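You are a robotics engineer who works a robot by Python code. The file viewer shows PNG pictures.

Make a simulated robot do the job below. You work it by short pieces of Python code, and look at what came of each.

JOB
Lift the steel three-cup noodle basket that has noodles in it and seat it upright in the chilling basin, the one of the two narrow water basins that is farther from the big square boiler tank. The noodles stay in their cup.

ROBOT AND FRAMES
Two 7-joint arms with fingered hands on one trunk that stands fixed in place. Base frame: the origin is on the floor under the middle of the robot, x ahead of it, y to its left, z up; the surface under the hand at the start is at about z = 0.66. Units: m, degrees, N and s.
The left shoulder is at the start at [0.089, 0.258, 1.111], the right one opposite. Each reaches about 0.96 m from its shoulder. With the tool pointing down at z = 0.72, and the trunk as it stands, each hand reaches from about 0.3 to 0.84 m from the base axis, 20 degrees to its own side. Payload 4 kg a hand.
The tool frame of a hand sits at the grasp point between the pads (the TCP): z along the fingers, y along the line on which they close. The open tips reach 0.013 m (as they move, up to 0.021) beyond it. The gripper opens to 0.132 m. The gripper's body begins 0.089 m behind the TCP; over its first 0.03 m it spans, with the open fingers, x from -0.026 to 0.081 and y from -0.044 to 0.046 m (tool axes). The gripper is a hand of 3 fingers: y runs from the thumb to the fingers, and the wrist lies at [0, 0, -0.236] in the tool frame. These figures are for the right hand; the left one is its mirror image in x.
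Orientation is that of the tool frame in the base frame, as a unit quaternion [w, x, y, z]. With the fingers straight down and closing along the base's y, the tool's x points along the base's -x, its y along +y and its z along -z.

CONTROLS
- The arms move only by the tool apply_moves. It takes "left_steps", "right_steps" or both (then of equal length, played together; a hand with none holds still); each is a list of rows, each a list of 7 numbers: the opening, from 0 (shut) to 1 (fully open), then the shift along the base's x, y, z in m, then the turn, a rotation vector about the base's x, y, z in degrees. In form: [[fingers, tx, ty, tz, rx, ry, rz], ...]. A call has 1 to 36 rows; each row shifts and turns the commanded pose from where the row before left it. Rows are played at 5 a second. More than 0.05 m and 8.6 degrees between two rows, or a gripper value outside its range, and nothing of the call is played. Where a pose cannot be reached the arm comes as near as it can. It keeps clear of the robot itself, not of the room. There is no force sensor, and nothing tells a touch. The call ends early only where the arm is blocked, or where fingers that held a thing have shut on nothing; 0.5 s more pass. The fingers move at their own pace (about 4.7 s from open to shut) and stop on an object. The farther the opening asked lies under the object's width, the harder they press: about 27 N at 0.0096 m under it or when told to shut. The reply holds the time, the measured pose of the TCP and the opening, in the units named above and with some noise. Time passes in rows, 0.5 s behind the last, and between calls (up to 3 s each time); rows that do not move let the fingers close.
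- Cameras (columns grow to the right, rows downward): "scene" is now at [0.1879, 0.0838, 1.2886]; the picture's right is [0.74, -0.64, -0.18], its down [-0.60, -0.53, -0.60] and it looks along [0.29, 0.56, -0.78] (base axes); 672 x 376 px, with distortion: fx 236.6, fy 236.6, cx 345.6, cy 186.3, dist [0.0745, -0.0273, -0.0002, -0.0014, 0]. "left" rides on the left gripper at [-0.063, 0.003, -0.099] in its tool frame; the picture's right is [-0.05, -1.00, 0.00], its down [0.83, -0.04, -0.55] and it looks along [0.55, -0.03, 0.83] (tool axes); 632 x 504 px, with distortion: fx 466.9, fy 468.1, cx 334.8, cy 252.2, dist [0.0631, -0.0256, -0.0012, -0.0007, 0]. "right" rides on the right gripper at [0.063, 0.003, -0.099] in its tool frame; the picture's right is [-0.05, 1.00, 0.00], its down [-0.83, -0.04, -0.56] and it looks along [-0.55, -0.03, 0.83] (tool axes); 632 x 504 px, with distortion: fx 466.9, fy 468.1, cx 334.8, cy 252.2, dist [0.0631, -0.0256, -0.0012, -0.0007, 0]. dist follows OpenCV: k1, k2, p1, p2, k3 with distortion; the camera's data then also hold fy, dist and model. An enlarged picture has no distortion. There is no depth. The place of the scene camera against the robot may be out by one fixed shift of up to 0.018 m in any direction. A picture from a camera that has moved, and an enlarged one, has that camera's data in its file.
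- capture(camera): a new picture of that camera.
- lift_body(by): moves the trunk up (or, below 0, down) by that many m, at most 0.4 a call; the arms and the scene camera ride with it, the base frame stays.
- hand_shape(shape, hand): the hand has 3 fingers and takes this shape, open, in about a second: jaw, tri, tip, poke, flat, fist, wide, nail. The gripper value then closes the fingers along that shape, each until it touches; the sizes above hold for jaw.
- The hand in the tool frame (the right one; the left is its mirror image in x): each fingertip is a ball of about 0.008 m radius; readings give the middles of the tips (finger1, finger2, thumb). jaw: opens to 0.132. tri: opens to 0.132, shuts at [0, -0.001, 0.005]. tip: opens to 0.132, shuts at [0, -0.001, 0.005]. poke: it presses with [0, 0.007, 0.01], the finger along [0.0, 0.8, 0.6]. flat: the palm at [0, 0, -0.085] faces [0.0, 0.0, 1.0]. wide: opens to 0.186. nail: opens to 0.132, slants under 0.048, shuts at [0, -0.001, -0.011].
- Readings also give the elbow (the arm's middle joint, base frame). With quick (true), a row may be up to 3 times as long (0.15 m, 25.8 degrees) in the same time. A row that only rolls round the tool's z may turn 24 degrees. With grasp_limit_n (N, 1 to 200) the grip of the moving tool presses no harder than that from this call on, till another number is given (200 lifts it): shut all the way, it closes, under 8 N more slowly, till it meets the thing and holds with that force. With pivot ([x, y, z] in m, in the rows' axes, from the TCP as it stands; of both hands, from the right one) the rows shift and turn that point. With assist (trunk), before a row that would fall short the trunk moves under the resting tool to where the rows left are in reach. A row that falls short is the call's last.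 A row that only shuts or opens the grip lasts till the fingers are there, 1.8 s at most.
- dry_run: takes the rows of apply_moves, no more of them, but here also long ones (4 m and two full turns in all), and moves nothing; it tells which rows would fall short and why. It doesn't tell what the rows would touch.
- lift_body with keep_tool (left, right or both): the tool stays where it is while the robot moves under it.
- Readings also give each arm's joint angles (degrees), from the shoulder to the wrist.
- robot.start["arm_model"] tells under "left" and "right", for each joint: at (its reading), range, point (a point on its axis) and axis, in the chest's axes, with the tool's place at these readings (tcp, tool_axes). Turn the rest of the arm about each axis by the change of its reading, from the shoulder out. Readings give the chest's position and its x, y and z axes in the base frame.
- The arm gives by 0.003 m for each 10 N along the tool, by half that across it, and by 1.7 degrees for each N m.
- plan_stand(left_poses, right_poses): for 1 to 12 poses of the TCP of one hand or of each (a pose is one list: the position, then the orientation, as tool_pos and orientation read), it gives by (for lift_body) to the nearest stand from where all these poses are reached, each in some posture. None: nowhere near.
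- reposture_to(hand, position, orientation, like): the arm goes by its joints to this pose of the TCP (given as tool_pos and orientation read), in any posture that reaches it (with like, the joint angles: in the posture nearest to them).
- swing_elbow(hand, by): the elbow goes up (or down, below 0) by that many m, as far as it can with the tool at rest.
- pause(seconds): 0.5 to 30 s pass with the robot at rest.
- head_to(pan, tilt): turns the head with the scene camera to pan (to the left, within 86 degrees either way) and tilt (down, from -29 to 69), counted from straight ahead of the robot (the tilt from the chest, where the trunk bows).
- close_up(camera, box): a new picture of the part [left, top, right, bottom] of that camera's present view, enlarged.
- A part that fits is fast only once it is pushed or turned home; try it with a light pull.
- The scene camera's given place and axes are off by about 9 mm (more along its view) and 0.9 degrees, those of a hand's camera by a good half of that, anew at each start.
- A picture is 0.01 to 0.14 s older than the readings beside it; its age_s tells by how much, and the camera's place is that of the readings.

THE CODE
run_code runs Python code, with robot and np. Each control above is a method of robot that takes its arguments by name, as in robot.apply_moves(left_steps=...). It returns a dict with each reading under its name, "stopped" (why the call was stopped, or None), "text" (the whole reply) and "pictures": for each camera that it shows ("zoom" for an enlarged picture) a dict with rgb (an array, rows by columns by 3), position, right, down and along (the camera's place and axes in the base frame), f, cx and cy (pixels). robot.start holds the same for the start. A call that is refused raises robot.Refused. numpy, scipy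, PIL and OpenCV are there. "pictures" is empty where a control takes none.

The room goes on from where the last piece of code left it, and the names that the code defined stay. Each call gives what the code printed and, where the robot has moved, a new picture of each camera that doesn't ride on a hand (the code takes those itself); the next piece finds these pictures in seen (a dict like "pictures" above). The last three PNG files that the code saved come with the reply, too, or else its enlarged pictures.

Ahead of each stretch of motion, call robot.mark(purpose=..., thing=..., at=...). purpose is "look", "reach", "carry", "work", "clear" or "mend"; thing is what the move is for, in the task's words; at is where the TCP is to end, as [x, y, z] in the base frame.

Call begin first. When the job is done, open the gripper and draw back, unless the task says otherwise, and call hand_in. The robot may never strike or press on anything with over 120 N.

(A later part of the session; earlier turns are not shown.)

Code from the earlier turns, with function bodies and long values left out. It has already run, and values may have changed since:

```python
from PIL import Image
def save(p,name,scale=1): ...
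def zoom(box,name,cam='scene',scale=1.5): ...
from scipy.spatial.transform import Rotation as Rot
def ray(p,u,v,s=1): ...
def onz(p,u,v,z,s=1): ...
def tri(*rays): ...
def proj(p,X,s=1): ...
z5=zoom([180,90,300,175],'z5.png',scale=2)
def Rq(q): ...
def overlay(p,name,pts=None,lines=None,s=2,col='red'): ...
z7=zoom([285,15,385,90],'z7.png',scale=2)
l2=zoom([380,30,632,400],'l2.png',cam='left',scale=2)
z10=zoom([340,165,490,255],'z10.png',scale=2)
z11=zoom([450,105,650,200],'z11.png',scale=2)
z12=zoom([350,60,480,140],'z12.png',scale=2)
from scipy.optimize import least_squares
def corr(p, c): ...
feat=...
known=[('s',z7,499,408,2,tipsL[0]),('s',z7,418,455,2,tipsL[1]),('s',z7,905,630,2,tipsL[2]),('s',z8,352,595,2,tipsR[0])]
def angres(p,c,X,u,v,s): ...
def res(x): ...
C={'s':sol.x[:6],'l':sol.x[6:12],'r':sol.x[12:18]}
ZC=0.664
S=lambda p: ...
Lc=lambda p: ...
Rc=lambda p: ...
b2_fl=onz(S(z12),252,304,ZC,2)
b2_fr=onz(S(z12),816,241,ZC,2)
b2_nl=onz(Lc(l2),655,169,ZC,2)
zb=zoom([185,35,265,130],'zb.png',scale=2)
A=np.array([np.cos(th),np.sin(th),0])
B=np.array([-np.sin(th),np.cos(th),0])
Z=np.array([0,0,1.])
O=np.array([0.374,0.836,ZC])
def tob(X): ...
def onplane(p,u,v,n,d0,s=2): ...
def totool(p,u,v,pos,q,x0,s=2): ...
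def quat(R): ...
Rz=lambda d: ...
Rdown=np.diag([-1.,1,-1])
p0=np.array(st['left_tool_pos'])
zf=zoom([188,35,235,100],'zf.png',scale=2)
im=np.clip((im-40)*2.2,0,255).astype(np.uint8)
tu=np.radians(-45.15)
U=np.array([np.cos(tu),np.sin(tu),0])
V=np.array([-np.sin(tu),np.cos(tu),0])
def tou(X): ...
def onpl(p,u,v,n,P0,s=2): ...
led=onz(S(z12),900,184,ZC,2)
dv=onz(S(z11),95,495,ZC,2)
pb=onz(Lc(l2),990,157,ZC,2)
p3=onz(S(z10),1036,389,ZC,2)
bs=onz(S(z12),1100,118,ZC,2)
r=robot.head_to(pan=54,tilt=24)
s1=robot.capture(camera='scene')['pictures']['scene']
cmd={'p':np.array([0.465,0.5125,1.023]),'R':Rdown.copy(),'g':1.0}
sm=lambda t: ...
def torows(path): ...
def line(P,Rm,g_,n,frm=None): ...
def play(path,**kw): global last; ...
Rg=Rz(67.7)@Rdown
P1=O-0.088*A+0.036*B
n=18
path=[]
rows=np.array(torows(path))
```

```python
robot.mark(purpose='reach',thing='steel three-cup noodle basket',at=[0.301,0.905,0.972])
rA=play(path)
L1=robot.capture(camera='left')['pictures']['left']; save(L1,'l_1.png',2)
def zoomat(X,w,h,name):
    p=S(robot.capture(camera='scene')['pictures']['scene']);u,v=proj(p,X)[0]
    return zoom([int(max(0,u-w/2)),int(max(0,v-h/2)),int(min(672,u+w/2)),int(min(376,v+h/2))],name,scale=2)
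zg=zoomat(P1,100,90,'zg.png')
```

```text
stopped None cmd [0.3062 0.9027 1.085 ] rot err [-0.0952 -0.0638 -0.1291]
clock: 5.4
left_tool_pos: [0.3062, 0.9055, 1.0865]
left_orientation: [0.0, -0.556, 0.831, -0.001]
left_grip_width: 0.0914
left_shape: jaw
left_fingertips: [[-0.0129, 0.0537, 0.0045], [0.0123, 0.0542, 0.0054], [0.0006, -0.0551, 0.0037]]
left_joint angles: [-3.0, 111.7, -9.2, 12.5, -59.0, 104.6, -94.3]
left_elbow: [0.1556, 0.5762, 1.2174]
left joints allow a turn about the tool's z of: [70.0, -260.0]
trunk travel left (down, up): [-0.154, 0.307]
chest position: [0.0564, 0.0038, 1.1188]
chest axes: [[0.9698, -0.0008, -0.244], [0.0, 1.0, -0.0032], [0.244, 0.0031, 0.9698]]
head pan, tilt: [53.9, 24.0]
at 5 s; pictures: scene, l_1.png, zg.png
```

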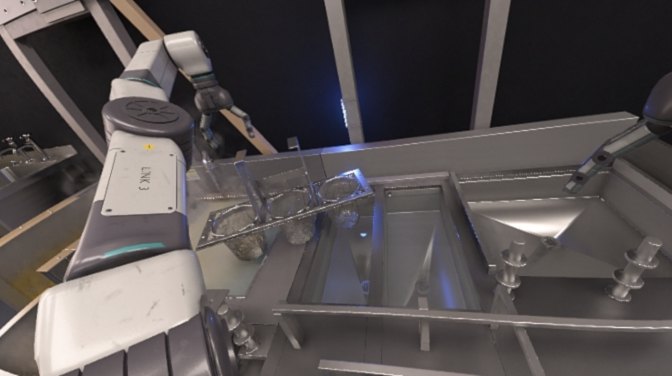

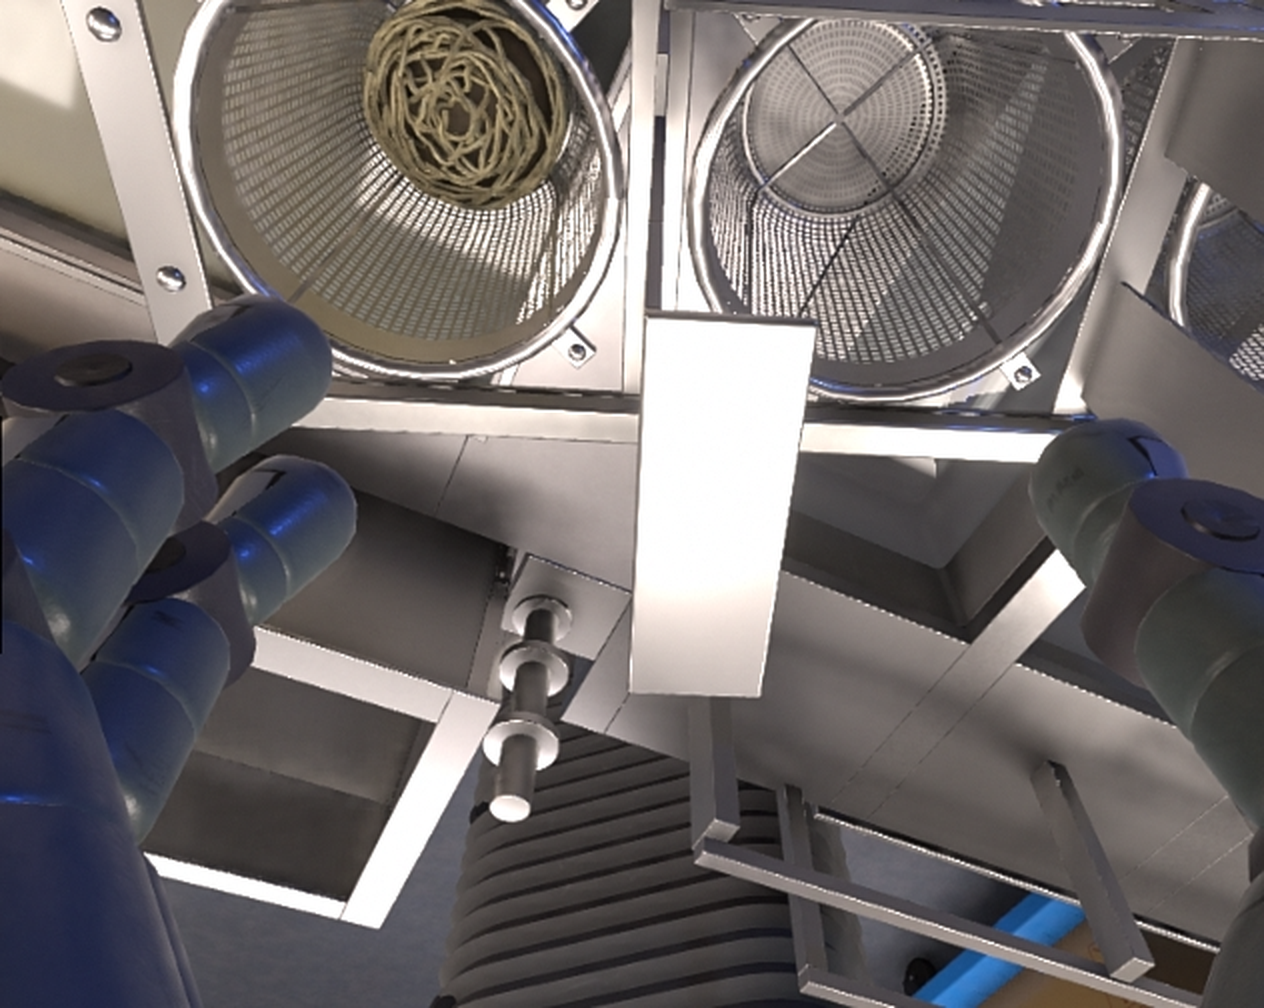

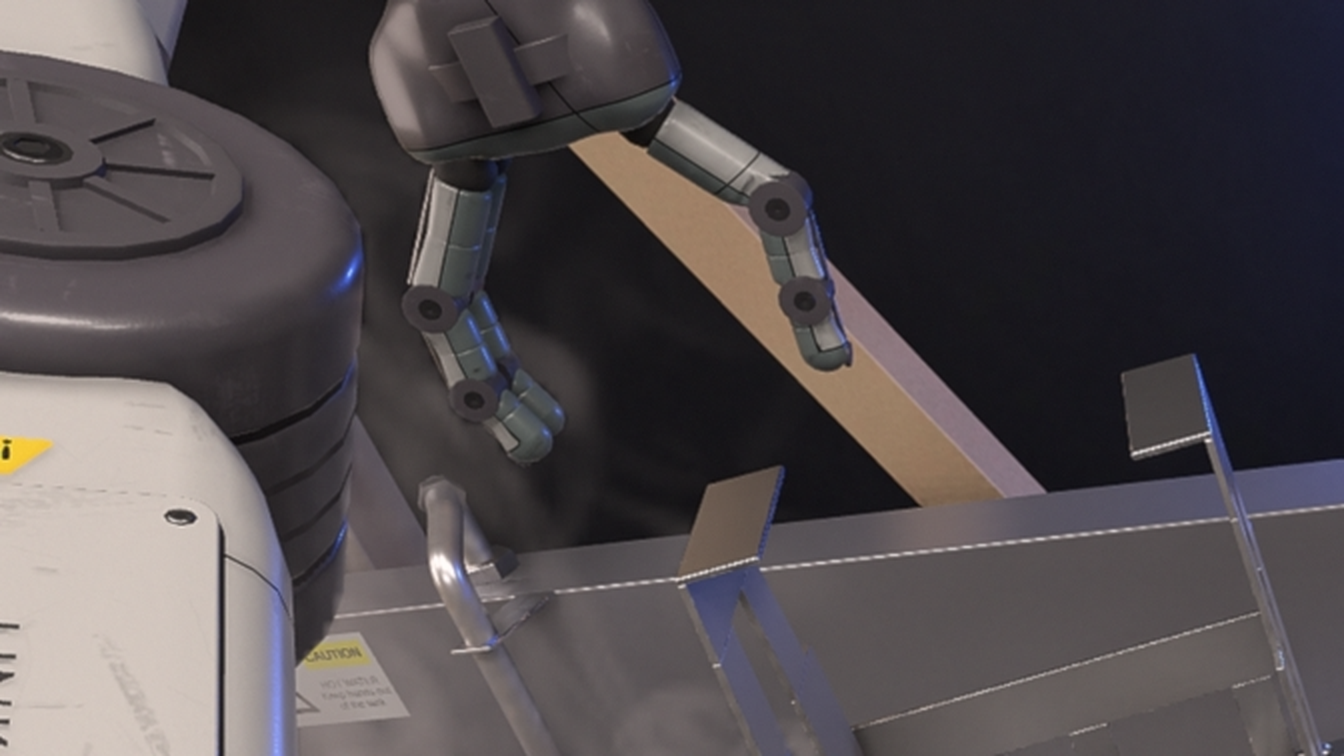

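```python
def tips(r,h='left'): return np.array(r[h+'_tool_pos'])+np.array(r[h+'_fingertips'])@Rq(r[h+'_orientation']).T
tA=tips(rA)
feat.update({
'tab_fl':[('s',zf,498,105,2),('s',zg,708,484,2),('l',L1,648,317,2)],
'tab_fr':[('s',zf,617,68,2),('s',zg,781,465,2),('l',L1,815,326,2)],
'tab_nr':[('s',zf,603,216,2),('s',zg,757,557,2),('l',L1,760,697,2)],
'tab_nl':[('s',zf,474,260,2),('s',zg,679,578,2),('l',L1,629,693,2)],
'rivL':[('s',z5,200,362,2),('l',L1,103,22,2)],
'rivLc':[('s',z5,598,384,2),('l',L1,576,351,2)],
'rivMc':[('s',z5,1098,208,2),('l',L1,1022,373,2)],
'b1nr':[('l',l2,561,244,2),('l',L1,971,643,2)],
'b2nl':[('l',l2,655,169,2),('l',L1,1016,663,2)],
})
feat['rf'].append(('l',L1,697,850,2));feat['p1tl'].append(('l',L1,712,818,2));feat['p1tr'].append(('l',L1,738,826,2))
known+=[('s',zg,544,413,2,tA[0]),('s',zg,529,440,2,tA[1]),('s',zg,825,348,2,tA[2])]
knownL=[('l',L1,264,362,2,tA[0]),('l',L1,296,514,2,tA[1]),('l',L1,1102,487,2,tA[2])]
def corr2(p,c):
    q=corr(p,c[:6])
    if len(c)>6:q['position']=q['position']+c[6:9]
    return q
def angres(p,c,X,u,v,s): return (proj(corr2(p,c),X,s)[0]-[u,v])/(p['f']*s)
def bundle():
    global C,XX
    names=list(feat)
    X0=np.array([tri(*[ray(corr2(p,C[c]),u,v,s) for c,p,u,v,s in feat[n]])[0] for n in names])
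    def un(x): return {'s':x[:9],'l':x[9:15],'r':x[15:21]},dict(zip(names,x[21:].reshape(-1,3)))
    def res(x):
        C,X=un(x);r=[]
        for n in names:
            for c,p,u,v,s in feat[n]: r+=list(angres(p,C[c],X[n],u,v,s)/0.002)
        for c,p,u,v,s,P in known: r+=list(angres(p,C[c],P,u,v,s)/0.003)
        for c,p,u,v,s,P in knownL: r+=list(angres(p,C[c],P,u,v,s)/0.012)
        r+=list(C['s'][:3]/0.008)+list(C['s'][3:6]/0.012)+list(C['s'][6:]/0.009)
        for c in 'lr': r+=list(C[c][:3]/0.003)+list(C[c][3:]/0.006)
        r+=[(X['seam'][2]-X[k][2])/0.001 for k in ('p1bf','p1bn','b1nr','b2nl')]
        r+=list((X['p1tr']-X['p1bf'])[:2]/0.001)
        return np.array(r)
    sol=least_squares(res,np.r_[np.zeros(21),X0.ravel()],x_scale=0.01)
    C,XX=un(sol.x);print(C,sol.cost,np.abs(sol.fun).max())
bundle()
S=lambda p:corr2(p,C['s']); Lc=lambda p:corr2(p,C['l']); Rc=lambda p:corr2(p,C['r'])
for n,X in XX.items(): print(n,X,tob(X))
print('mid bottom',tob(onz(Lc(L1),840,118,ZC+0.002,2)))
pp,qq=rA['left_tool_pos'],rA['left_orientation']
print('thumb',[totool(S(zg),u,v,pp,qq,x) for u,v,x in [(648,118,0),(777,209,0.013),(804,301,0.011),(825,348,0)]])
print('f2',[totool(S(zg),u,v,pp,qq,x) for u,v,x in [(466,170,0.012),(429,309,0.024),(473,400,0.023),(529,440,0.012)]])
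l3=zoom([230,0,450,175],'l3.png',cam='left',scale=2)
```

```text
{'s': array([ 0.0028,  0.0065,  0.007 , -0.0186,  0.003 , -0.0094, -0.0022,
       -0.0048, -0.0056]), 'l': array([-0.0024,  0.0002, -0.0053, -0.008 ,  0.0031, -0.0046]), 'r': array([-0.0049,  0.0003,  0.0003, -0.002 , -0.0038, -0.0006])} 19.686005307822242 2.1617776230255554
tank [0.1119 0.7154 0.6666] [-0.1968 -0.211   0.0026]
seam [0.1571 0.5659 0.6644] [-0.0981 -0.3322  0.0004]
p1tl [0.1915 0.502  0.8203] [-0.0421 -0.3783  0.1563]
p1tr [0.2036 0.4898 0.8204] [-0.0263 -0.385   0.1564]
rf [0.1792 0.4908 0.8317] [-0.0492 -0.3933  0.1677]
rn [0.1725 0.4813 0.8332] [-0.0518 -0.4046  0.1692]
p1bf [0.2033 0.4893 0.6643] [-0.0264 -0.3855  0.0003]
p1bn [0.1823 0.4675 0.6643] [-0.0376 -0.4136  0.0003]
r2f [0.2058 0.331  0.8327] [ 0.036  -0.5311  0.1687]
r2n [0.1973 0.3219 0.8338] [ 0.0317 -0.5427  0.1698]
peg1 [0.6574 0.2204 0.8633] [ 0.4958 -0.462   0.1993]
peg2 [0.83   0.058  0.8456] [ 0.7171 -0.5468  0.1816]
sdrain [1.0582 0.2358 0.5293] [ 0.8608 -0.2957 -0.1347]
tab_fl [0.301  0.9112 1.0427] [-0.0961  0.0418  0.3787]
tab_fr [0.3267 0.9003 1.0423] [-0.0681  0.0415  0.3783]
tab_nr [0.2939 0.8195 1.0423] [-0.0678 -0.0457  0.3783]
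tab_nl [0.2673 0.8302 1.0424] [-0.0965 -0.0458  0.3784]
rivL [0.1249 0.9849 0.8222] [-0.287   0.0433  0.1582]
rivLc [0.232  0.8214 0.8258] [-0.1259 -0.0674  0.1618]
rivMc [0.4078 0.7486 0.8254] [ 0.0644 -0.0681  0.1614]
b1nr [0.3793 0.4358 0.6644] [ 0.1567 -0.3683  0.0004]
b2nl [0.4079 0.4064 0.6647] [ 0.1944 -0.3846  0.0007]
mid bottom [ 0.0001 -0.0036  0.002 ]
thumb [array([ 0.    , -0.0294, -0.0894]), array([ 0.013 , -0.0606, -0.0517]), array([ 0.011 , -0.0561, -0.0175]), array([ 0.    , -0.0542,  0.0042])]
f2 [array([ 0.012 ,  0.0309, -0.0896]), array([ 0.024 ,  0.0598, -0.051 ]), array([ 0.023 ,  0.0617, -0.0169]), array([0.012 , 0.0547, 0.0052])]
at 5 s; pictures: l3.png
```

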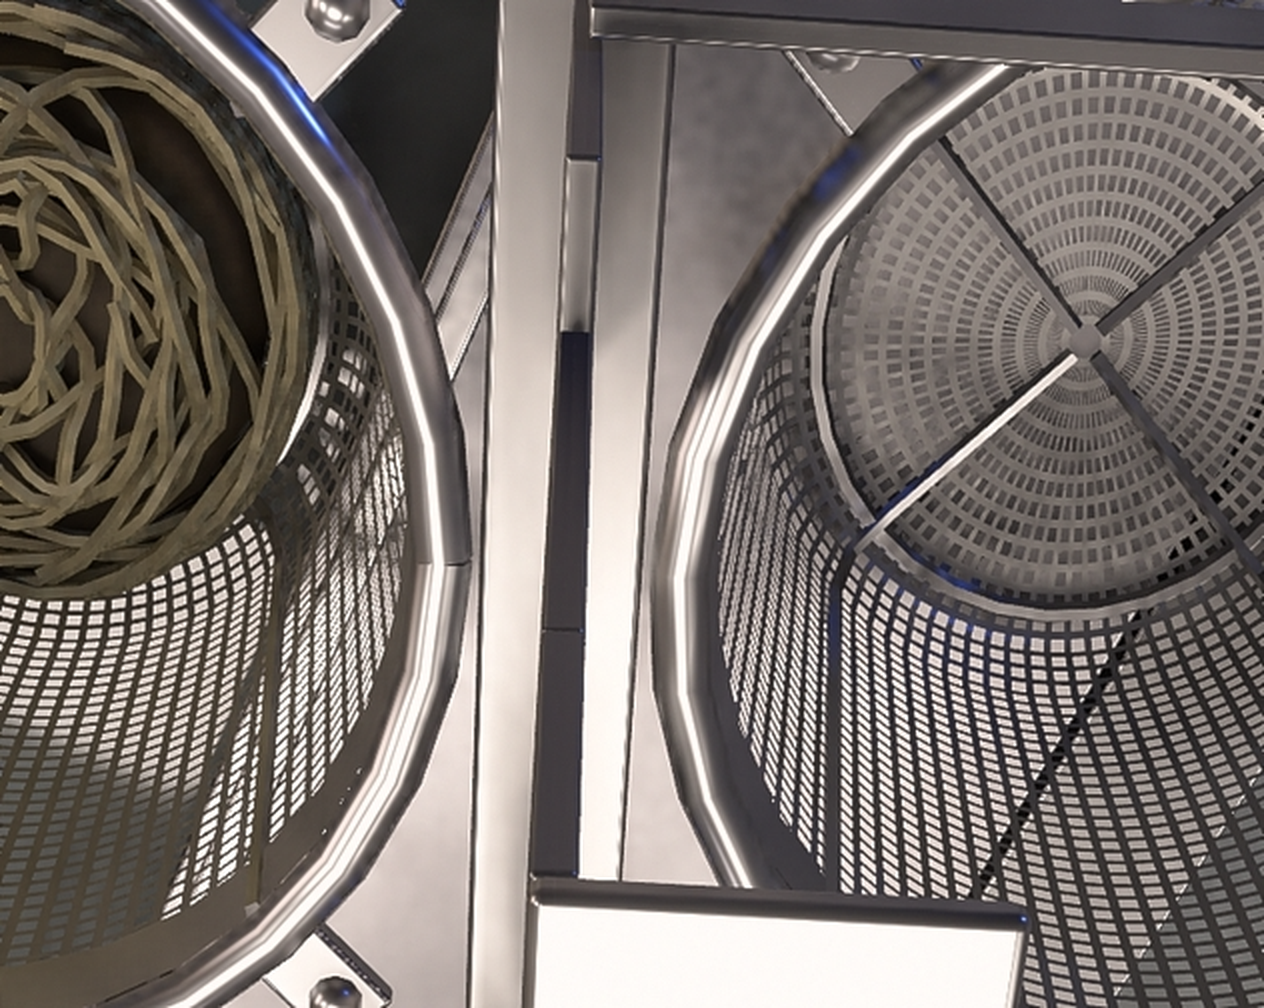

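```python
zh=zoomat(O-0.094*A+0.33*Z,50,55,'zh.png')
for a in (-0.0925,-0.0935):
    print([tob(onplane(S(zf),u,v,A,a)) for u,v in [(580,415),(586,345),(594,290),(724,496),(727,410),(720,673),(723,570),(720,645)]])
for u,v,z in [(562,630,1.007),(575,332,0.955),(582,157,0.955),(562,630,1.009),(575,332,0.957)]: print(tob(onz(Lc(l3),u,v,z,2)))
print([tob(onz(Lc(l3),u,v,z,2)) for u,v,z in [(542,630,1.007),(585,630,1.007),(561,332,0.955),(590,332,0.955)]])
print('lip',[tob(onz(Lc(L1),u,v,0.835,2)) for u,v in [(330,429),(630,444),(810,452),(1030,462)]])
```

```text
[array([-0.0925, -0.0573,  0.3476]), array([-0.0925, -0.022 ,  0.3479]), array([-0.0925,  0.0099,  0.3472]), array([-0.0925,  0.009 ,  0.2957]), array([-0.0925,  0.0577,  0.2956]), array([-0.0925, -0.0785,  0.2951]), array([-0.0925, -0.0287,  0.2952]), array([-0.0925, -0.0659,  0.2954])]
[array([-0.0935, -0.0538,  0.3463]), array([-0.0935, -0.0184,  0.3467]), array([-0.0935,  0.0137,  0.3459]), array([-0.0935,  0.0128,  0.2942]), array([-0.0935,  0.0618,  0.2941]), array([-0.0935, -0.0751,  0.2936]), array([-0.0935, -0.0251,  0.2936]), array([-0.0935, -0.0625,  0.2939])]
[-0.0953  0.0462  0.343 ]
[-0.0951  0.0542  0.291 ]
[-0.0952  0.0673  0.291 ]
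[-0.0953  0.0468  0.345 ]
[-0.0951  0.0546  0.293 ]
[array([-0.0966,  0.0461,  0.343 ]), array([-0.0937,  0.0462,  0.343 ]), array([-0.0963,  0.0541,  0.291 ]), array([-0.0939,  0.0542,  0.291 ])]
lip [array([-0.2304, -0.1056,  0.171 ]), array([-0.1015, -0.1059,  0.171 ]), array([-0.0221, -0.1058,  0.171 ]), array([ 0.0752, -0.1061,  0.171 ])]
at 5 s; pictures: zh.png
```

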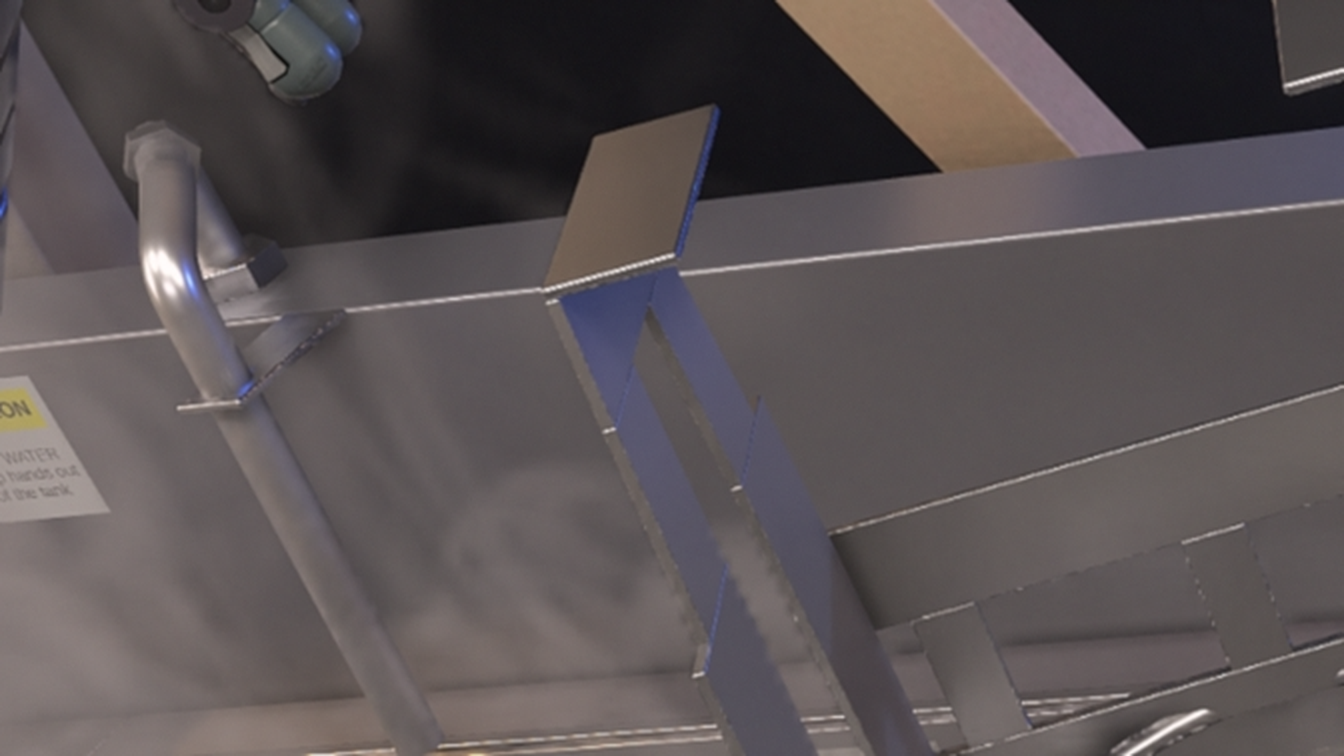

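```python
G=O-0.0955*A+0.032*B;G[2]=0.980
off=np.array(rA['left_tool_pos'])-cmd['p'];print(off)
path=line(G-off*0.85,Rg,0.7,9)
gs=[0.7,0.68,0.66,0.64,0.62,0.6,0.56,0.52,0.48]
path=[(g_,P,R_) for g_,(_,P,R_) in zip(gs,path)]+[(0.16,path[-1][1],Rg)]
rB=play(path)
print(tob(rB['left_tool_pos']),[tob(t) for t in tips(rB)])
L2=robot.capture(camera='left')['pictures']['left']; save(L2,'l_2.png',2)
zi=zoomat(G+[0,0,0.04],70,65,'zi.png')
```

```text
[-0.      0.0028  0.0015]
stopped None cmd [0.2978 0.8995 0.9787] rot err [-0.0638  0.0952 -0.1291]
clock: 9.8
left_tool_pos: [0.294, 0.9, 0.9793]
left_orientation: [-0.001, -0.556, 0.831, 0.0]
left_grip_width: 0.022
left_shape: jaw
left_fingertips: [[-0.0118, 0.0184, 0.005], [0.0118, 0.018, 0.0047], [0.0007, -0.0204, 0.0045]]
left_joint angles: [41.0, 105.8, -40.1, 37.6, -71.9, 93.8, -83.0]
left_elbow: [0.0808, 0.5886, 1.188]
left joints allow a turn about the tool's z of: [90.0, -250.0]
trunk travel left (down, up): [-0.154, 0.307]
chest position: [0.0562, 0.0038, 1.1188]
chest axes: [[0.9698, -0.0009, -0.2438], [0.0001, 1.0, -0.0032], [0.2438, 0.0031, 0.9698]]
head pan, tilt: [53.9, 24.0]
[-0.0983  0.0289  0.3153] [array([-0.1167,  0.0407,  0.3103]), array([-0.1163,  0.0171,  0.3106]), array([-0.0779,  0.0281,  0.3108])]
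at 10 s; pictures: scene, l_2.png, zi.png
```

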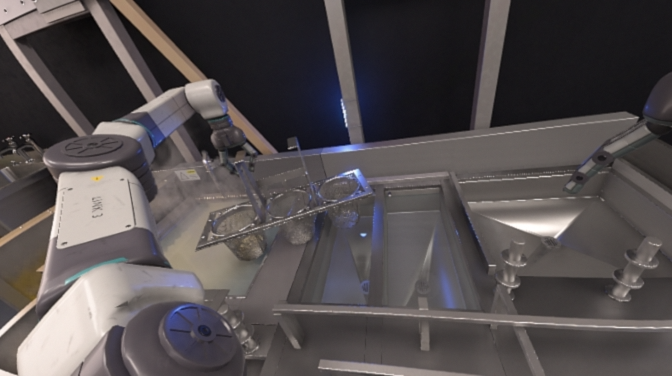

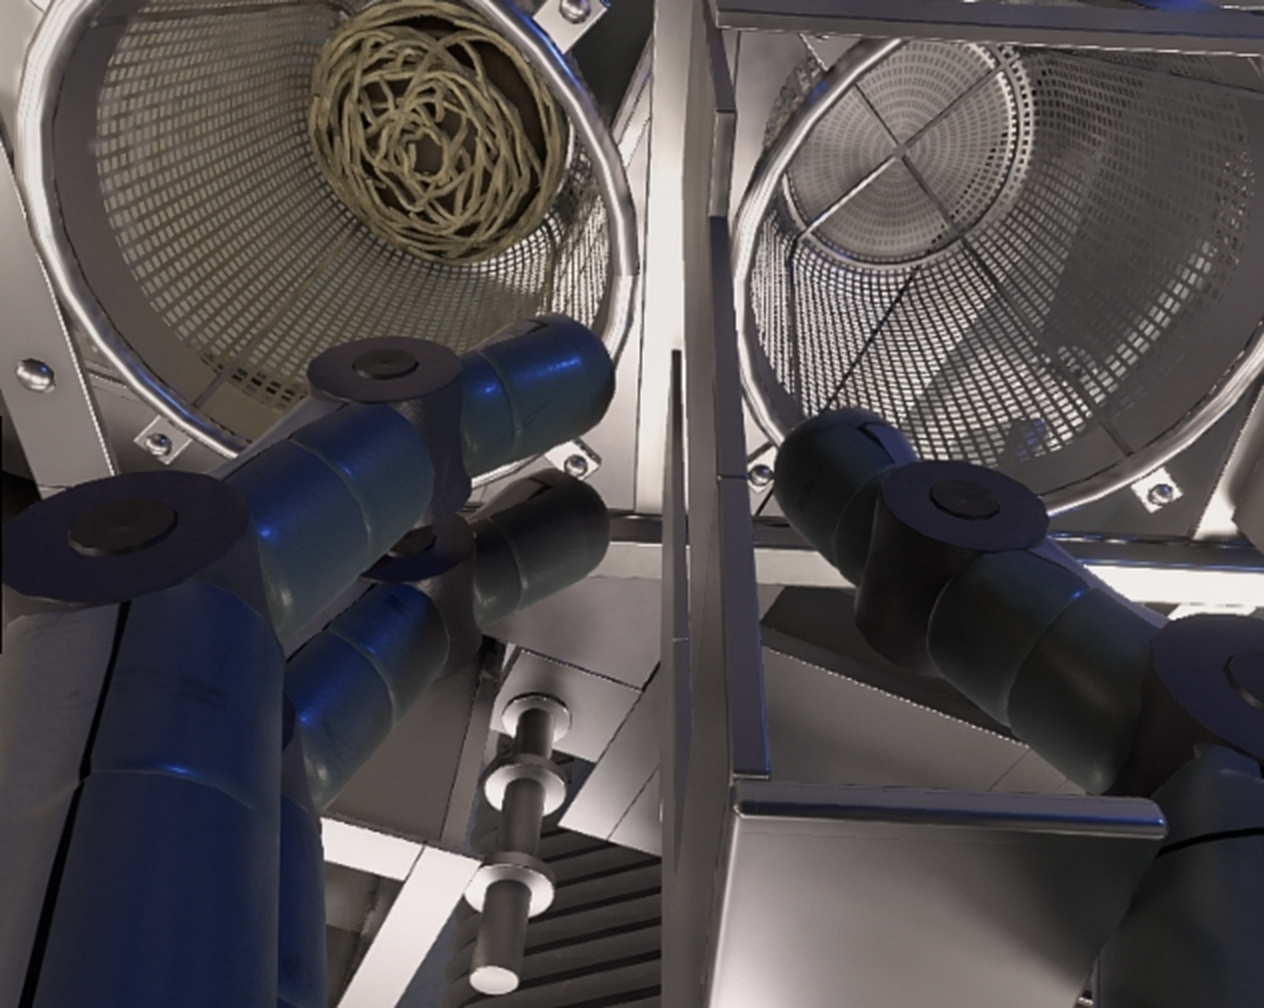

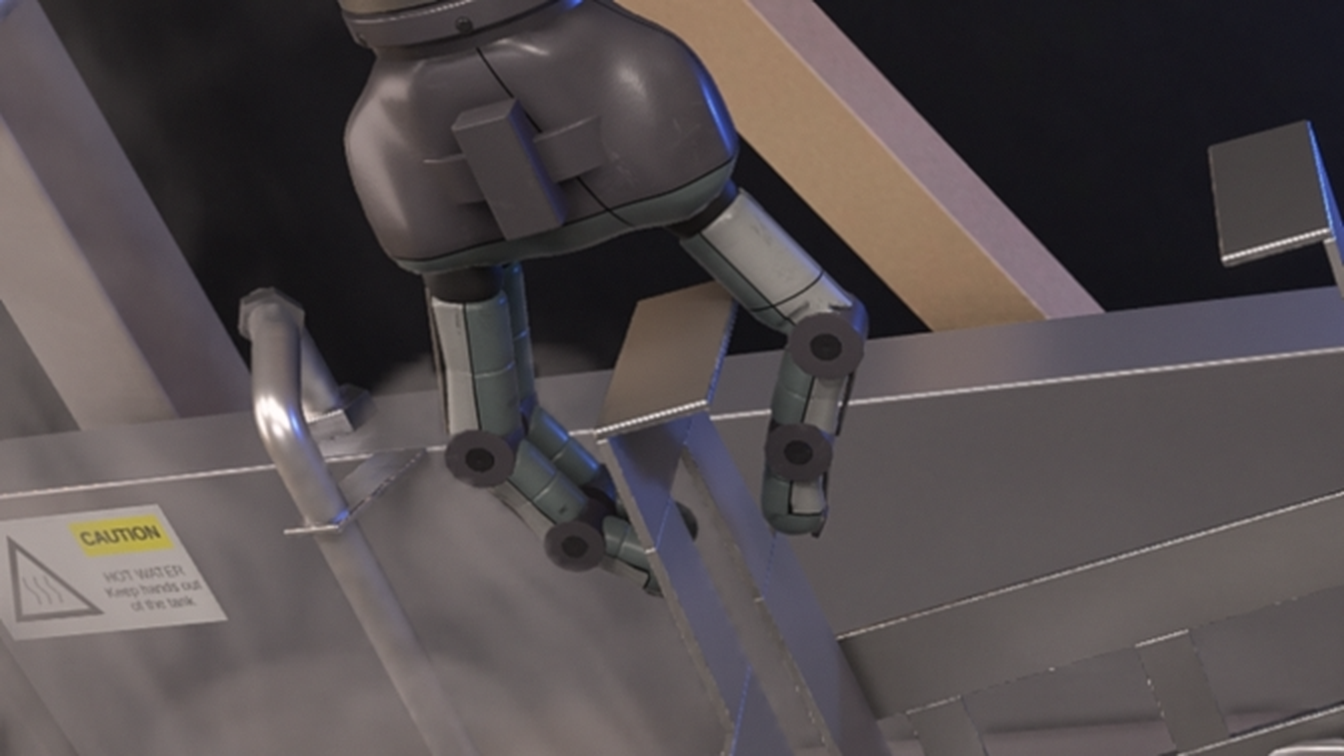

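```python
pp,qq=rB['left_tool_pos'],rB['left_orientation']
print('thumb',[totool(S(zi),u,v,pp,qq,x) for u,v,x in [(708,211,0),(826,346,0.013),(799,453,0.011),(793,505,0)]])
print('f2',[totool(S(zi),u,v,pp,qq,x) for u,v,x in [(463,285,0.012),(479,459,0.024),(574,546,0.023)]])
print('tab',[tob(onz(Lc(L2),u,v,1.0424,2)) for u,v in [(738,812),(1163,834)]])
print('steps',[tob(onz(Lc(L2),u,v,z,2)) for u,v,z in [(734,477,1.008),(718,218,0.956),(723,112,0.956)]])
print('tri',[tob(tri(ray(Lc(L2),*a,2),ray(Lc(l3),*b,2))[0]) for a,b in [((734,477),(562,630)),((718,218),(575,332)),((1163,834),(1025,925))]])
print('cam',tob(Lc(L2)['position']),tob(Lc(L1)['position']))
print('tab in scene',[tob(onz(S(zi),u,v,1.0424,2)) for u,v in [(595,432),(705,405),(638,303)]])
```

```text
thumb [array([ 0.    , -0.0322, -0.0864]), array([ 0.013 , -0.0494, -0.0453]), array([ 0.011 , -0.0301, -0.0162]), array([ 0.    , -0.0197,  0.0032])]
f2 [array([ 0.012 ,  0.0313, -0.0879]), array([ 0.024 ,  0.0448, -0.0445]), array([ 0.023 ,  0.0334, -0.0125])]
tab [array([-0.0956,  0.0428,  0.3784]), array([-0.0674,  0.0425,  0.3784])]
steps [array([-0.0943,  0.0469,  0.344 ]), array([-0.0943,  0.0549,  0.292 ]), array([-0.0948,  0.068 ,  0.292 ])]
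tri [array([-0.0948,  0.0466,  0.3439]), array([-0.0947,  0.0548,  0.2926]), array([-0.0675,  0.0418,  0.3781])]
cam [-0.1029  0.0939  0.4181] [-0.0961  0.1039  0.5244]
tab in scene [array([-0.0962, -0.0474,  0.3784]), array([-0.068 , -0.0497,  0.3784]), array([-0.0965,  0.0395,  0.3784])]
at 10 s; pictures: none, as the robot has not moved
```

```python
P=cmd['p']+0.003*A+0.0035*B
path=[(0.13,cmd['p']+(P-cmd['p'])*0.6,Rg),(0.10,P,Rg),(0.0,P,Rg),(0.0,P,Rg)]
rC=play(path)
print(tob(rC['left_tool_pos']),[tob(t) for t in tips(rC)])
L3=robot.capture(camera='left')['pictures']['left']; save(L3,'l_3.png',2)
zj=zoomat(G+[0,0,0.04],70,65,'zj.png')
zk=zoomat(O+[0,0,0.19],200,150,'zk.png')
```

```text
stopped None cmd [0.3019 0.9016 0.9787] rot err [-0.0638  0.0951 -0.0339]
clock: 11.5
left_tool_pos: [0.2997, 0.9026, 0.9791]
left_orientation: [-0.001, -0.557, 0.831, 0.0]
left_grip_width: 0.0084
left_shape: jaw
left_fingertips: [[-0.0119, 0.0085, 0.003], [0.0114, 0.0082, 0.0032], [-0.0001, -0.0062, 0.0015]]
left_joint angles: [37.8, 104.9, -36.3, 36.0, -72.6, 94.2, -83.3]
left_elbow: [0.0864, 0.5913, 1.1827]
left joints allow a turn about the tool's z of: [90.0, -250.0]
trunk travel left (down, up): [-0.154, 0.307]
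chest position: [0.0562, 0.004, 1.1188]
chest axes: [[0.9698, -0.0008, -0.2439], [0.0, 1.0, -0.0034], [0.2439, 0.0033, 0.9698]]
head pan, tilt: [53.9, 24.0]
[-0.094   0.0334  0.3151] [array([-0.1025,  0.0453,  0.3121]), array([-0.1022,  0.022 ,  0.3119]), array([-0.0878,  0.0335,  0.3136])]
at 12 s; pictures: scene, l_3.png, zj.png, zk.png
```

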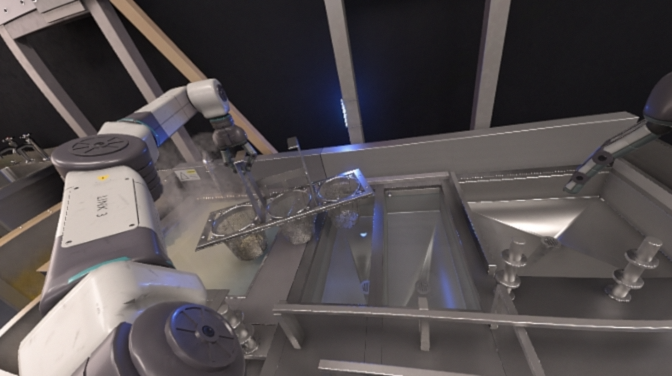

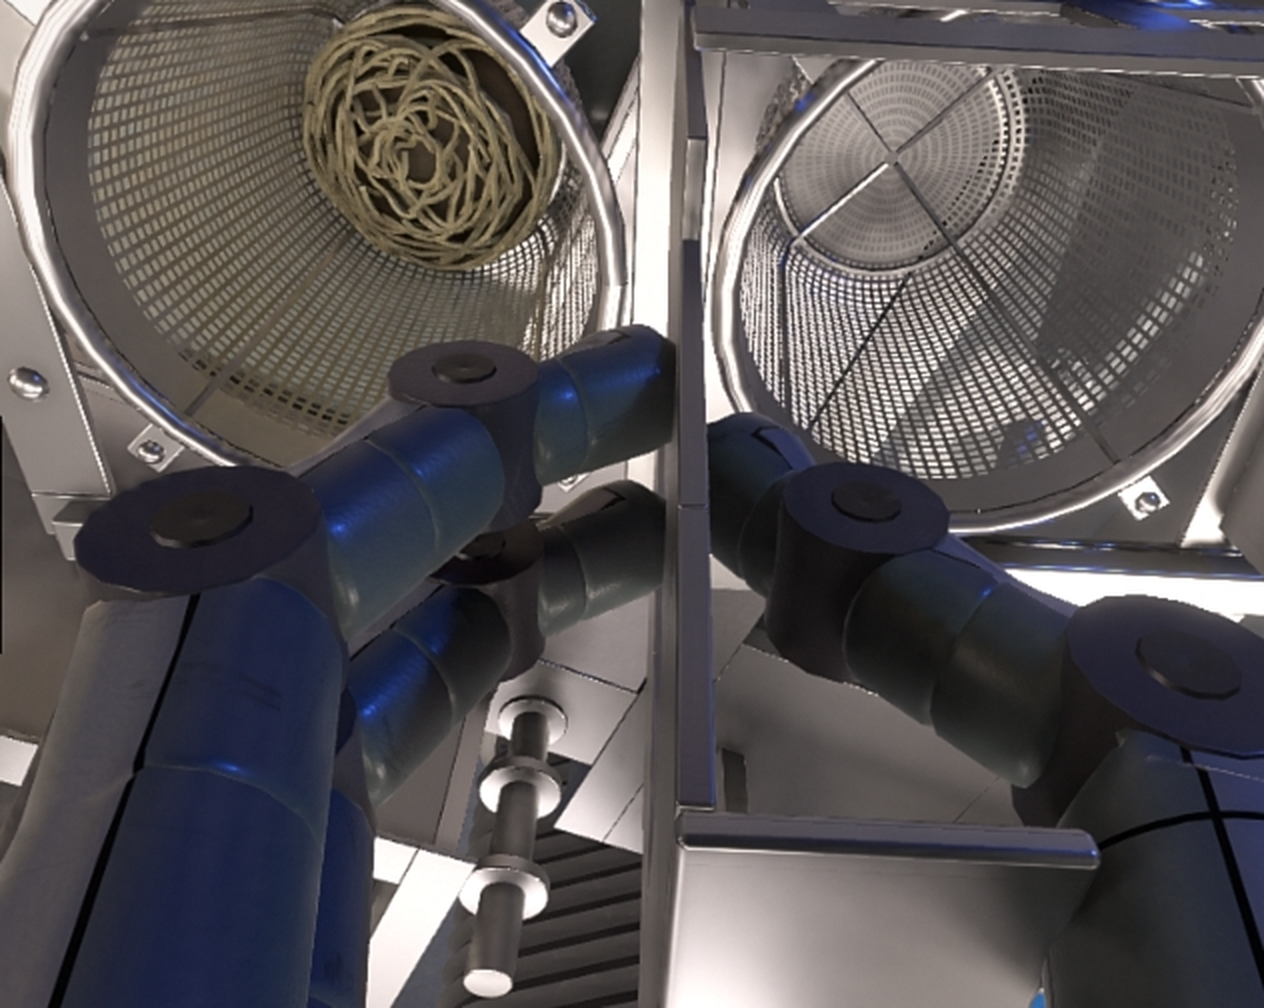

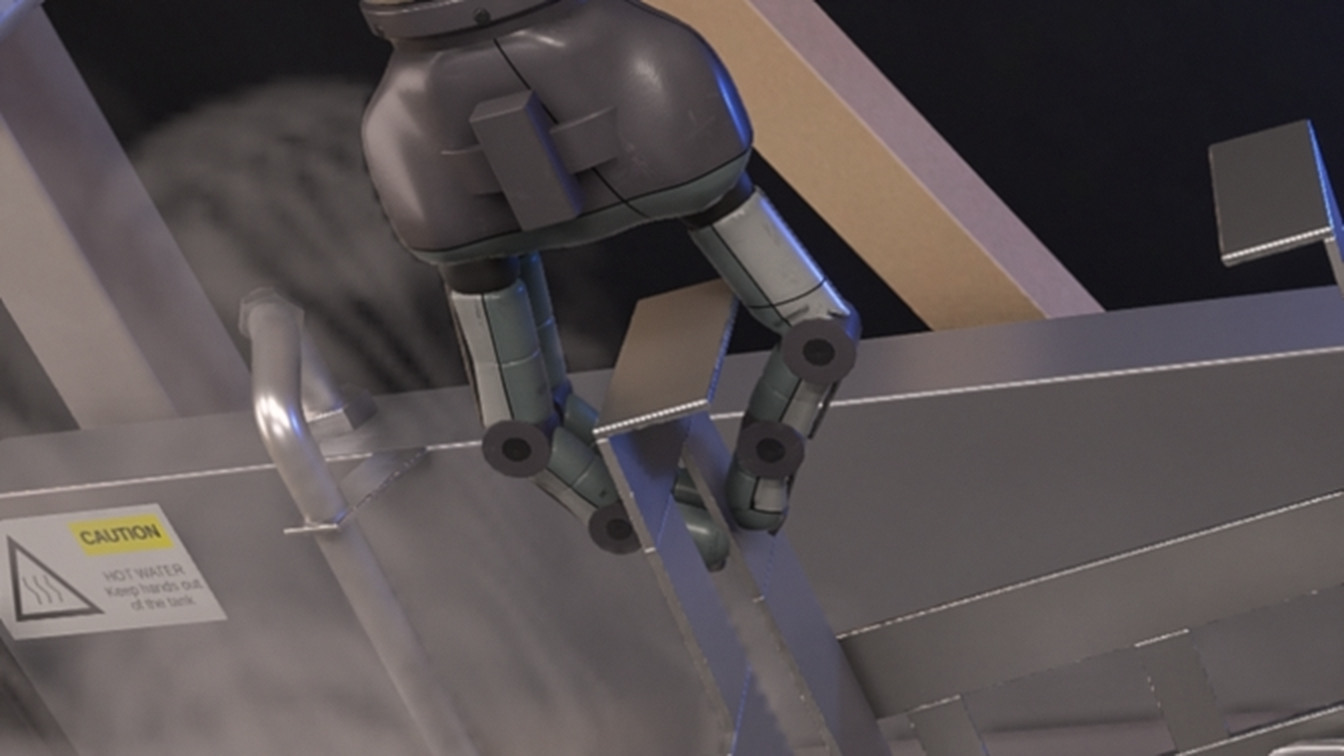

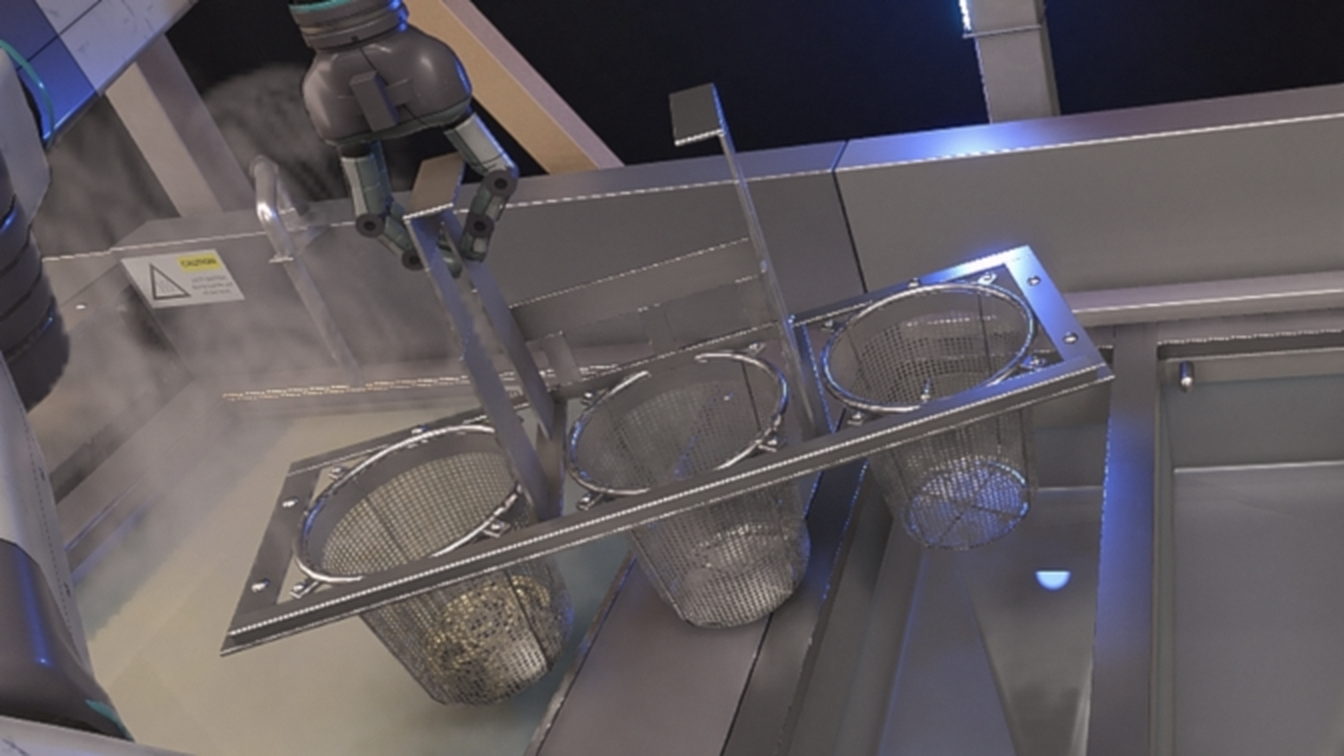

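```python
M={}
for n,(u,v,z) in dict(rLf=(290,503,.8222),rLn=(260,585,.8222),rRf=(1033,281,.8222),rRn=(1070,338,.8222),cLf=(291,463,.8205),cLn=(221,652,.8205),cRf=(1027,246,.8205),cRn=(1113,376,.8205),
    tLnl=(404,216,1.0424),tLnr=(452,202,1.0424),tRnl=(674,141,1.0424),tRnr=(720,127,1.0424),tRfr=(712,83,1.0424),tRfl=(669,96,1.0424),botR=(967,503,0.666)).items():
    M[n]=onz(S(zk),u,v,z,2);print(n,tob(M[n]))
ML={}
for n,(u,v,z) in dict(rLn=(27,383,.8222),Lnl=(151,450,.8256),Lfr=(562,17,.8256),Mnr=(1146,501,.8256),bot=(892,160,.666),tfl=(680,845,1.0424),tfr=(1095,866,1.0424),st1=(693,506,1.008),st2=(691,239,.9566)).items():
    ML[n]=onz(Lc(L3),u,v,z,2);print(n,tob(ML[n]))
robot.mark(purpose='carry',thing='steel three-cup noodle basket',at=[0.604,0.475,0.826])
rD=play(line(cmd['p']+[0,0,0.028],Rg,0.0,7))
L4=robot.capture(camera='left')['pictures']['left']; save(L4,'l_4.png',2)
zl=zoomat(O+[0,0,0.19],200,150,'zl.png')
```

```text
rLf [-0.2886  0.0421  0.1582]
rLn [-0.2889 -0.0471  0.1582]
rRf [0.2855 0.041  0.1582]
rRn [ 0.2858 -0.0484  0.1582]
cLf [-0.3014  0.1007  0.1565]
cLn [-0.3007 -0.1028  0.1565]
cRf [0.298  0.0991 0.1565]
cRn [ 0.2977 -0.1045  0.1565]
tLnl [-0.0969 -0.0437  0.3784]
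tLnr [-0.0686 -0.0426  0.3784]
tRnl [ 0.0658 -0.0433  0.3784]
tRnr [ 0.0945 -0.0413  0.3784]
tRfr [0.0955 0.0407 0.3784]
tRfl [0.0662 0.0383 0.3784]
botR [ 0.1889 -0.0051  0.002 ]
rLn [-0.2872 -0.0476  0.1582]
Lnl [-0.2547 -0.067   0.1616]
Lfr [-0.1248  0.0626  0.1616]
Mnr [ 0.0645 -0.0677  0.1616]
bot [-0.0003 -0.0043  0.002 ]
tfl [-0.0963  0.0426  0.3784]
tfr [-0.0683  0.0423  0.3784]
st1 [-0.0951  0.0465  0.344 ]
st2 [-0.0951  0.0549  0.2926]
stopped None cmd [0.3019 0.9016 1.0067] rot err [ 0.1567  0.7949 -0.2881]
clock: 13.5
left_tool_pos: [0.302, 0.9022, 1.0064]
left_orientation: [-0.005, -0.555, 0.832, 0.005]
left_grip_width: 0.0054
left_shape: jaw
left_fingertips: [[-0.0123, 0.0069, 0.0024], [0.0125, 0.0083, 0.004], [-0.0006, -0.0076, 0.002]]
left_joint angles: [30.5, 106.4, -28.4, 33.5, -72.9, 96.9, -84.3]
left_elbow: [0.0919, 0.5881, 1.1977]
left joints allow a turn about the tool's z of: [80.0, -260.0]
trunk travel left (down, up): [-0.154, 0.307]
chest position: [0.0558, 0.0055, 1.1185]
chest axes: [[0.9696, -0.0012, -0.2447], [-0.0001, 1.0, -0.0053], [0.2447, 0.0052, 0.9696]]
head pan, tilt: [53.9, 24.0]
at 13 s; pictures: scene, l_4.png, zl.png
```

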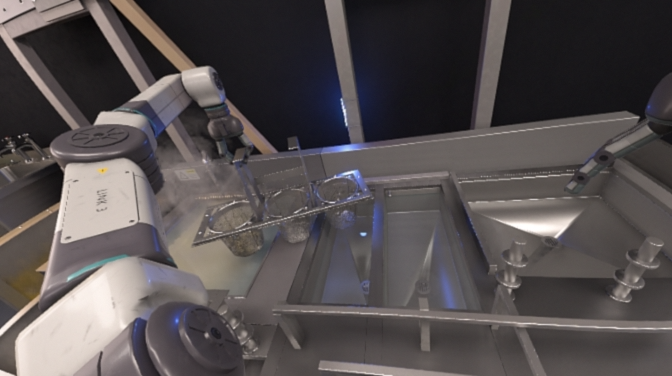

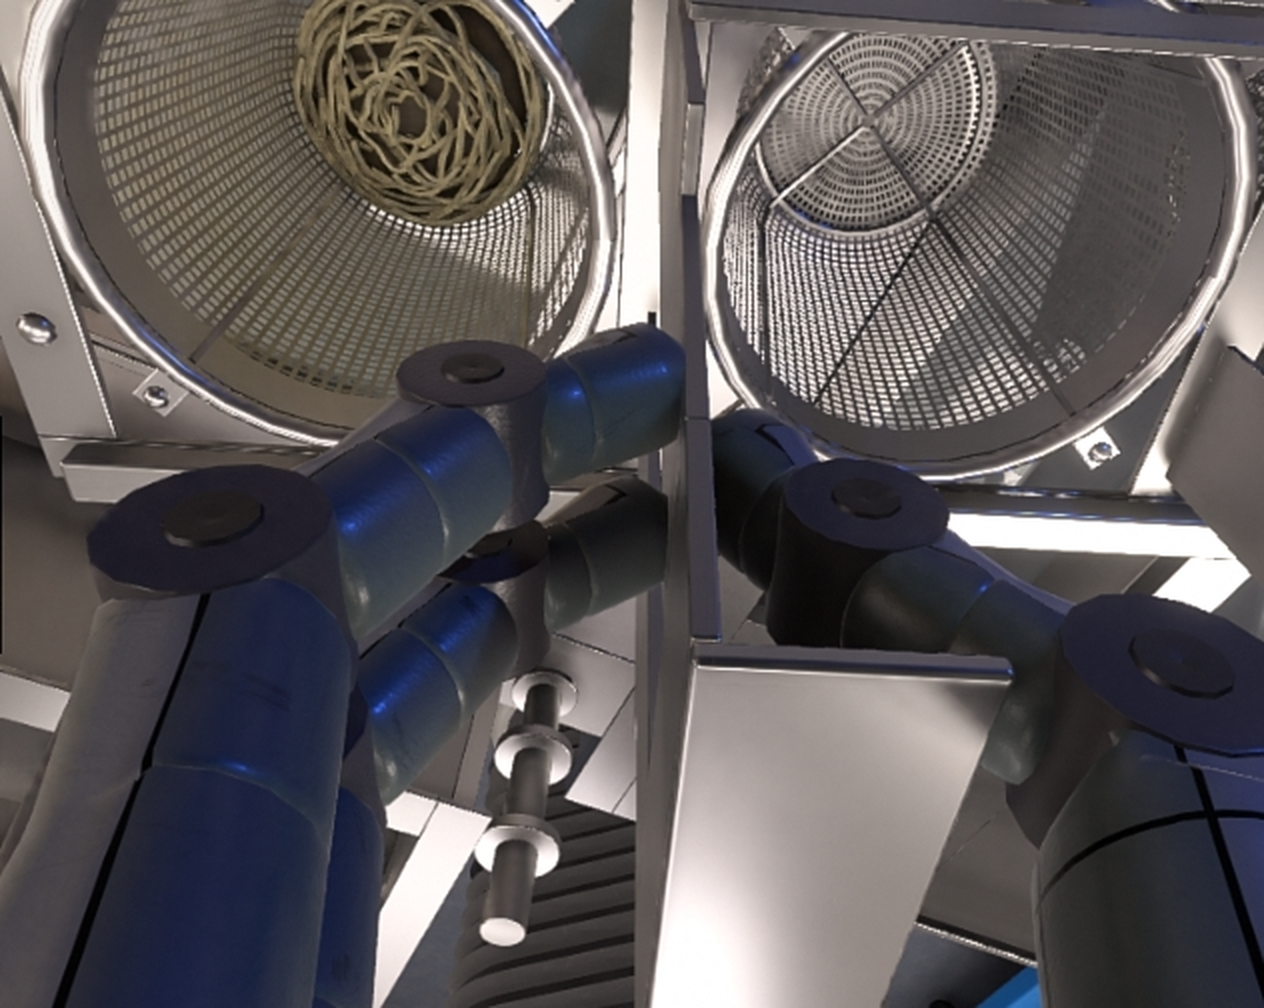

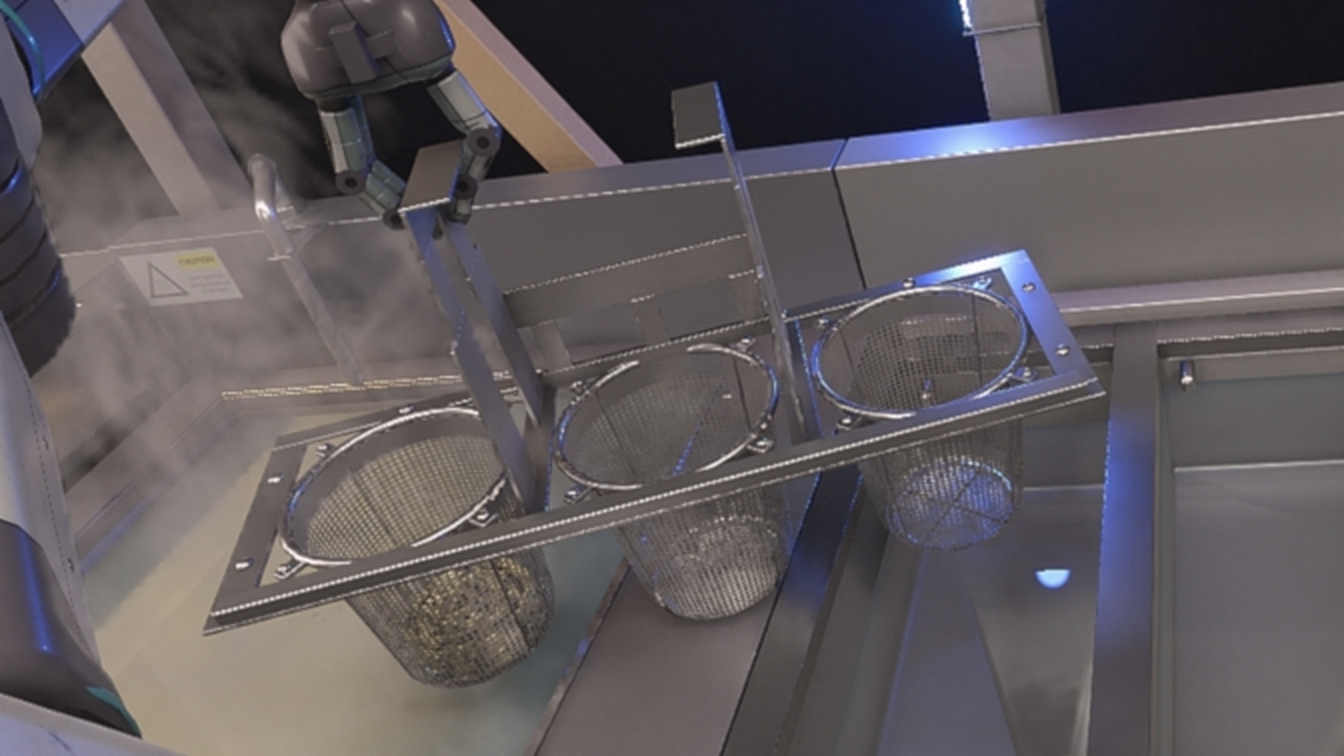

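```python
def fitpose(obs,x0=None):
    def res(x):
        R=Rot.from_rotvec(x[3:]).as_matrix();r=[]
        for p,X,u,v in obs: r+=list((proj(p,O+x[:3]+R@(X-O),2)[0]-[u,v])/(p['f']*2)/0.002)
        return np.array(r)
    s=least_squares(res,np.zeros(6) if x0 is None else x0,x_scale=0.01)
    print('max res',np.abs(s.fun).max().round(2));return s.x
def app(x,X): return O+x[:3]+(np.array(X)-O)@Rot.from_rotvec(x[3:]).as_matrix().T
oS=[(S(zl),M[n],u,v) for n,(u,v) in dict(rLf=(275,480),rLn=(243,565),rRf=(1028,288),rRn=(1062,350),cLf=(277,438),cLn=(204,632),cRf=(1022,250),cRn=(1105,392),tLnl=(400,208),tLnr=(448,197),tRnl=(675,145),tRnr=(723,133),tRfr=(715,81),tRfl=(671,91),botR=(957,504)).items()]
oL=[(Lc(L4),ML[n],u,v) for n,(u,v) in dict(rLn=(36,329),Lnl=(156,396),Mnr=(1100,451),bot=(868,124),tfl=(696,666),tfr=(1010,681),st2=(689,196)).items()]
for o in (oS,oL,oS+oL):
    x=fitpose(o);print(tob(O+x[:3]),np.degrees([x[3:]@A,x[3:]@B,x[5]]))
xD=x
inv=lambda x,X:tob(O+(np.array(X)-O-x[:3])@Rot.from_rotvec(x[3:]).as_matrix())
print([inv(xD,t) for t in tips(rD)])
zm=zoomat(G+[0,0,0.05],70,65,'zm.png')
zn=zoomat(O,60,40,'zn.png')
L4b=robot.capture(camera='left')['pictures']['left']; save(L4b,'l_4b.png',2)
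```

```text
max res 1.83
[-0.0108  0.0112  0.0032] [ 2.242   1.9221 -1.2229]
max res 0.63
[-0.0105  0.0125  0.002 ] [ 2.2452  2.0499 -1.3504]
max res 1.66
[-0.0105  0.0124  0.0023] [ 2.1942  2.0272 -1.3011]
[array([-0.1009,  0.0445,  0.3329]), array([-0.1018,  0.0196,  0.3323]), array([-0.0862,  0.0331,  0.3341])]
at 13 s; pictures: zm.png, zn.png, l_4b.png
```

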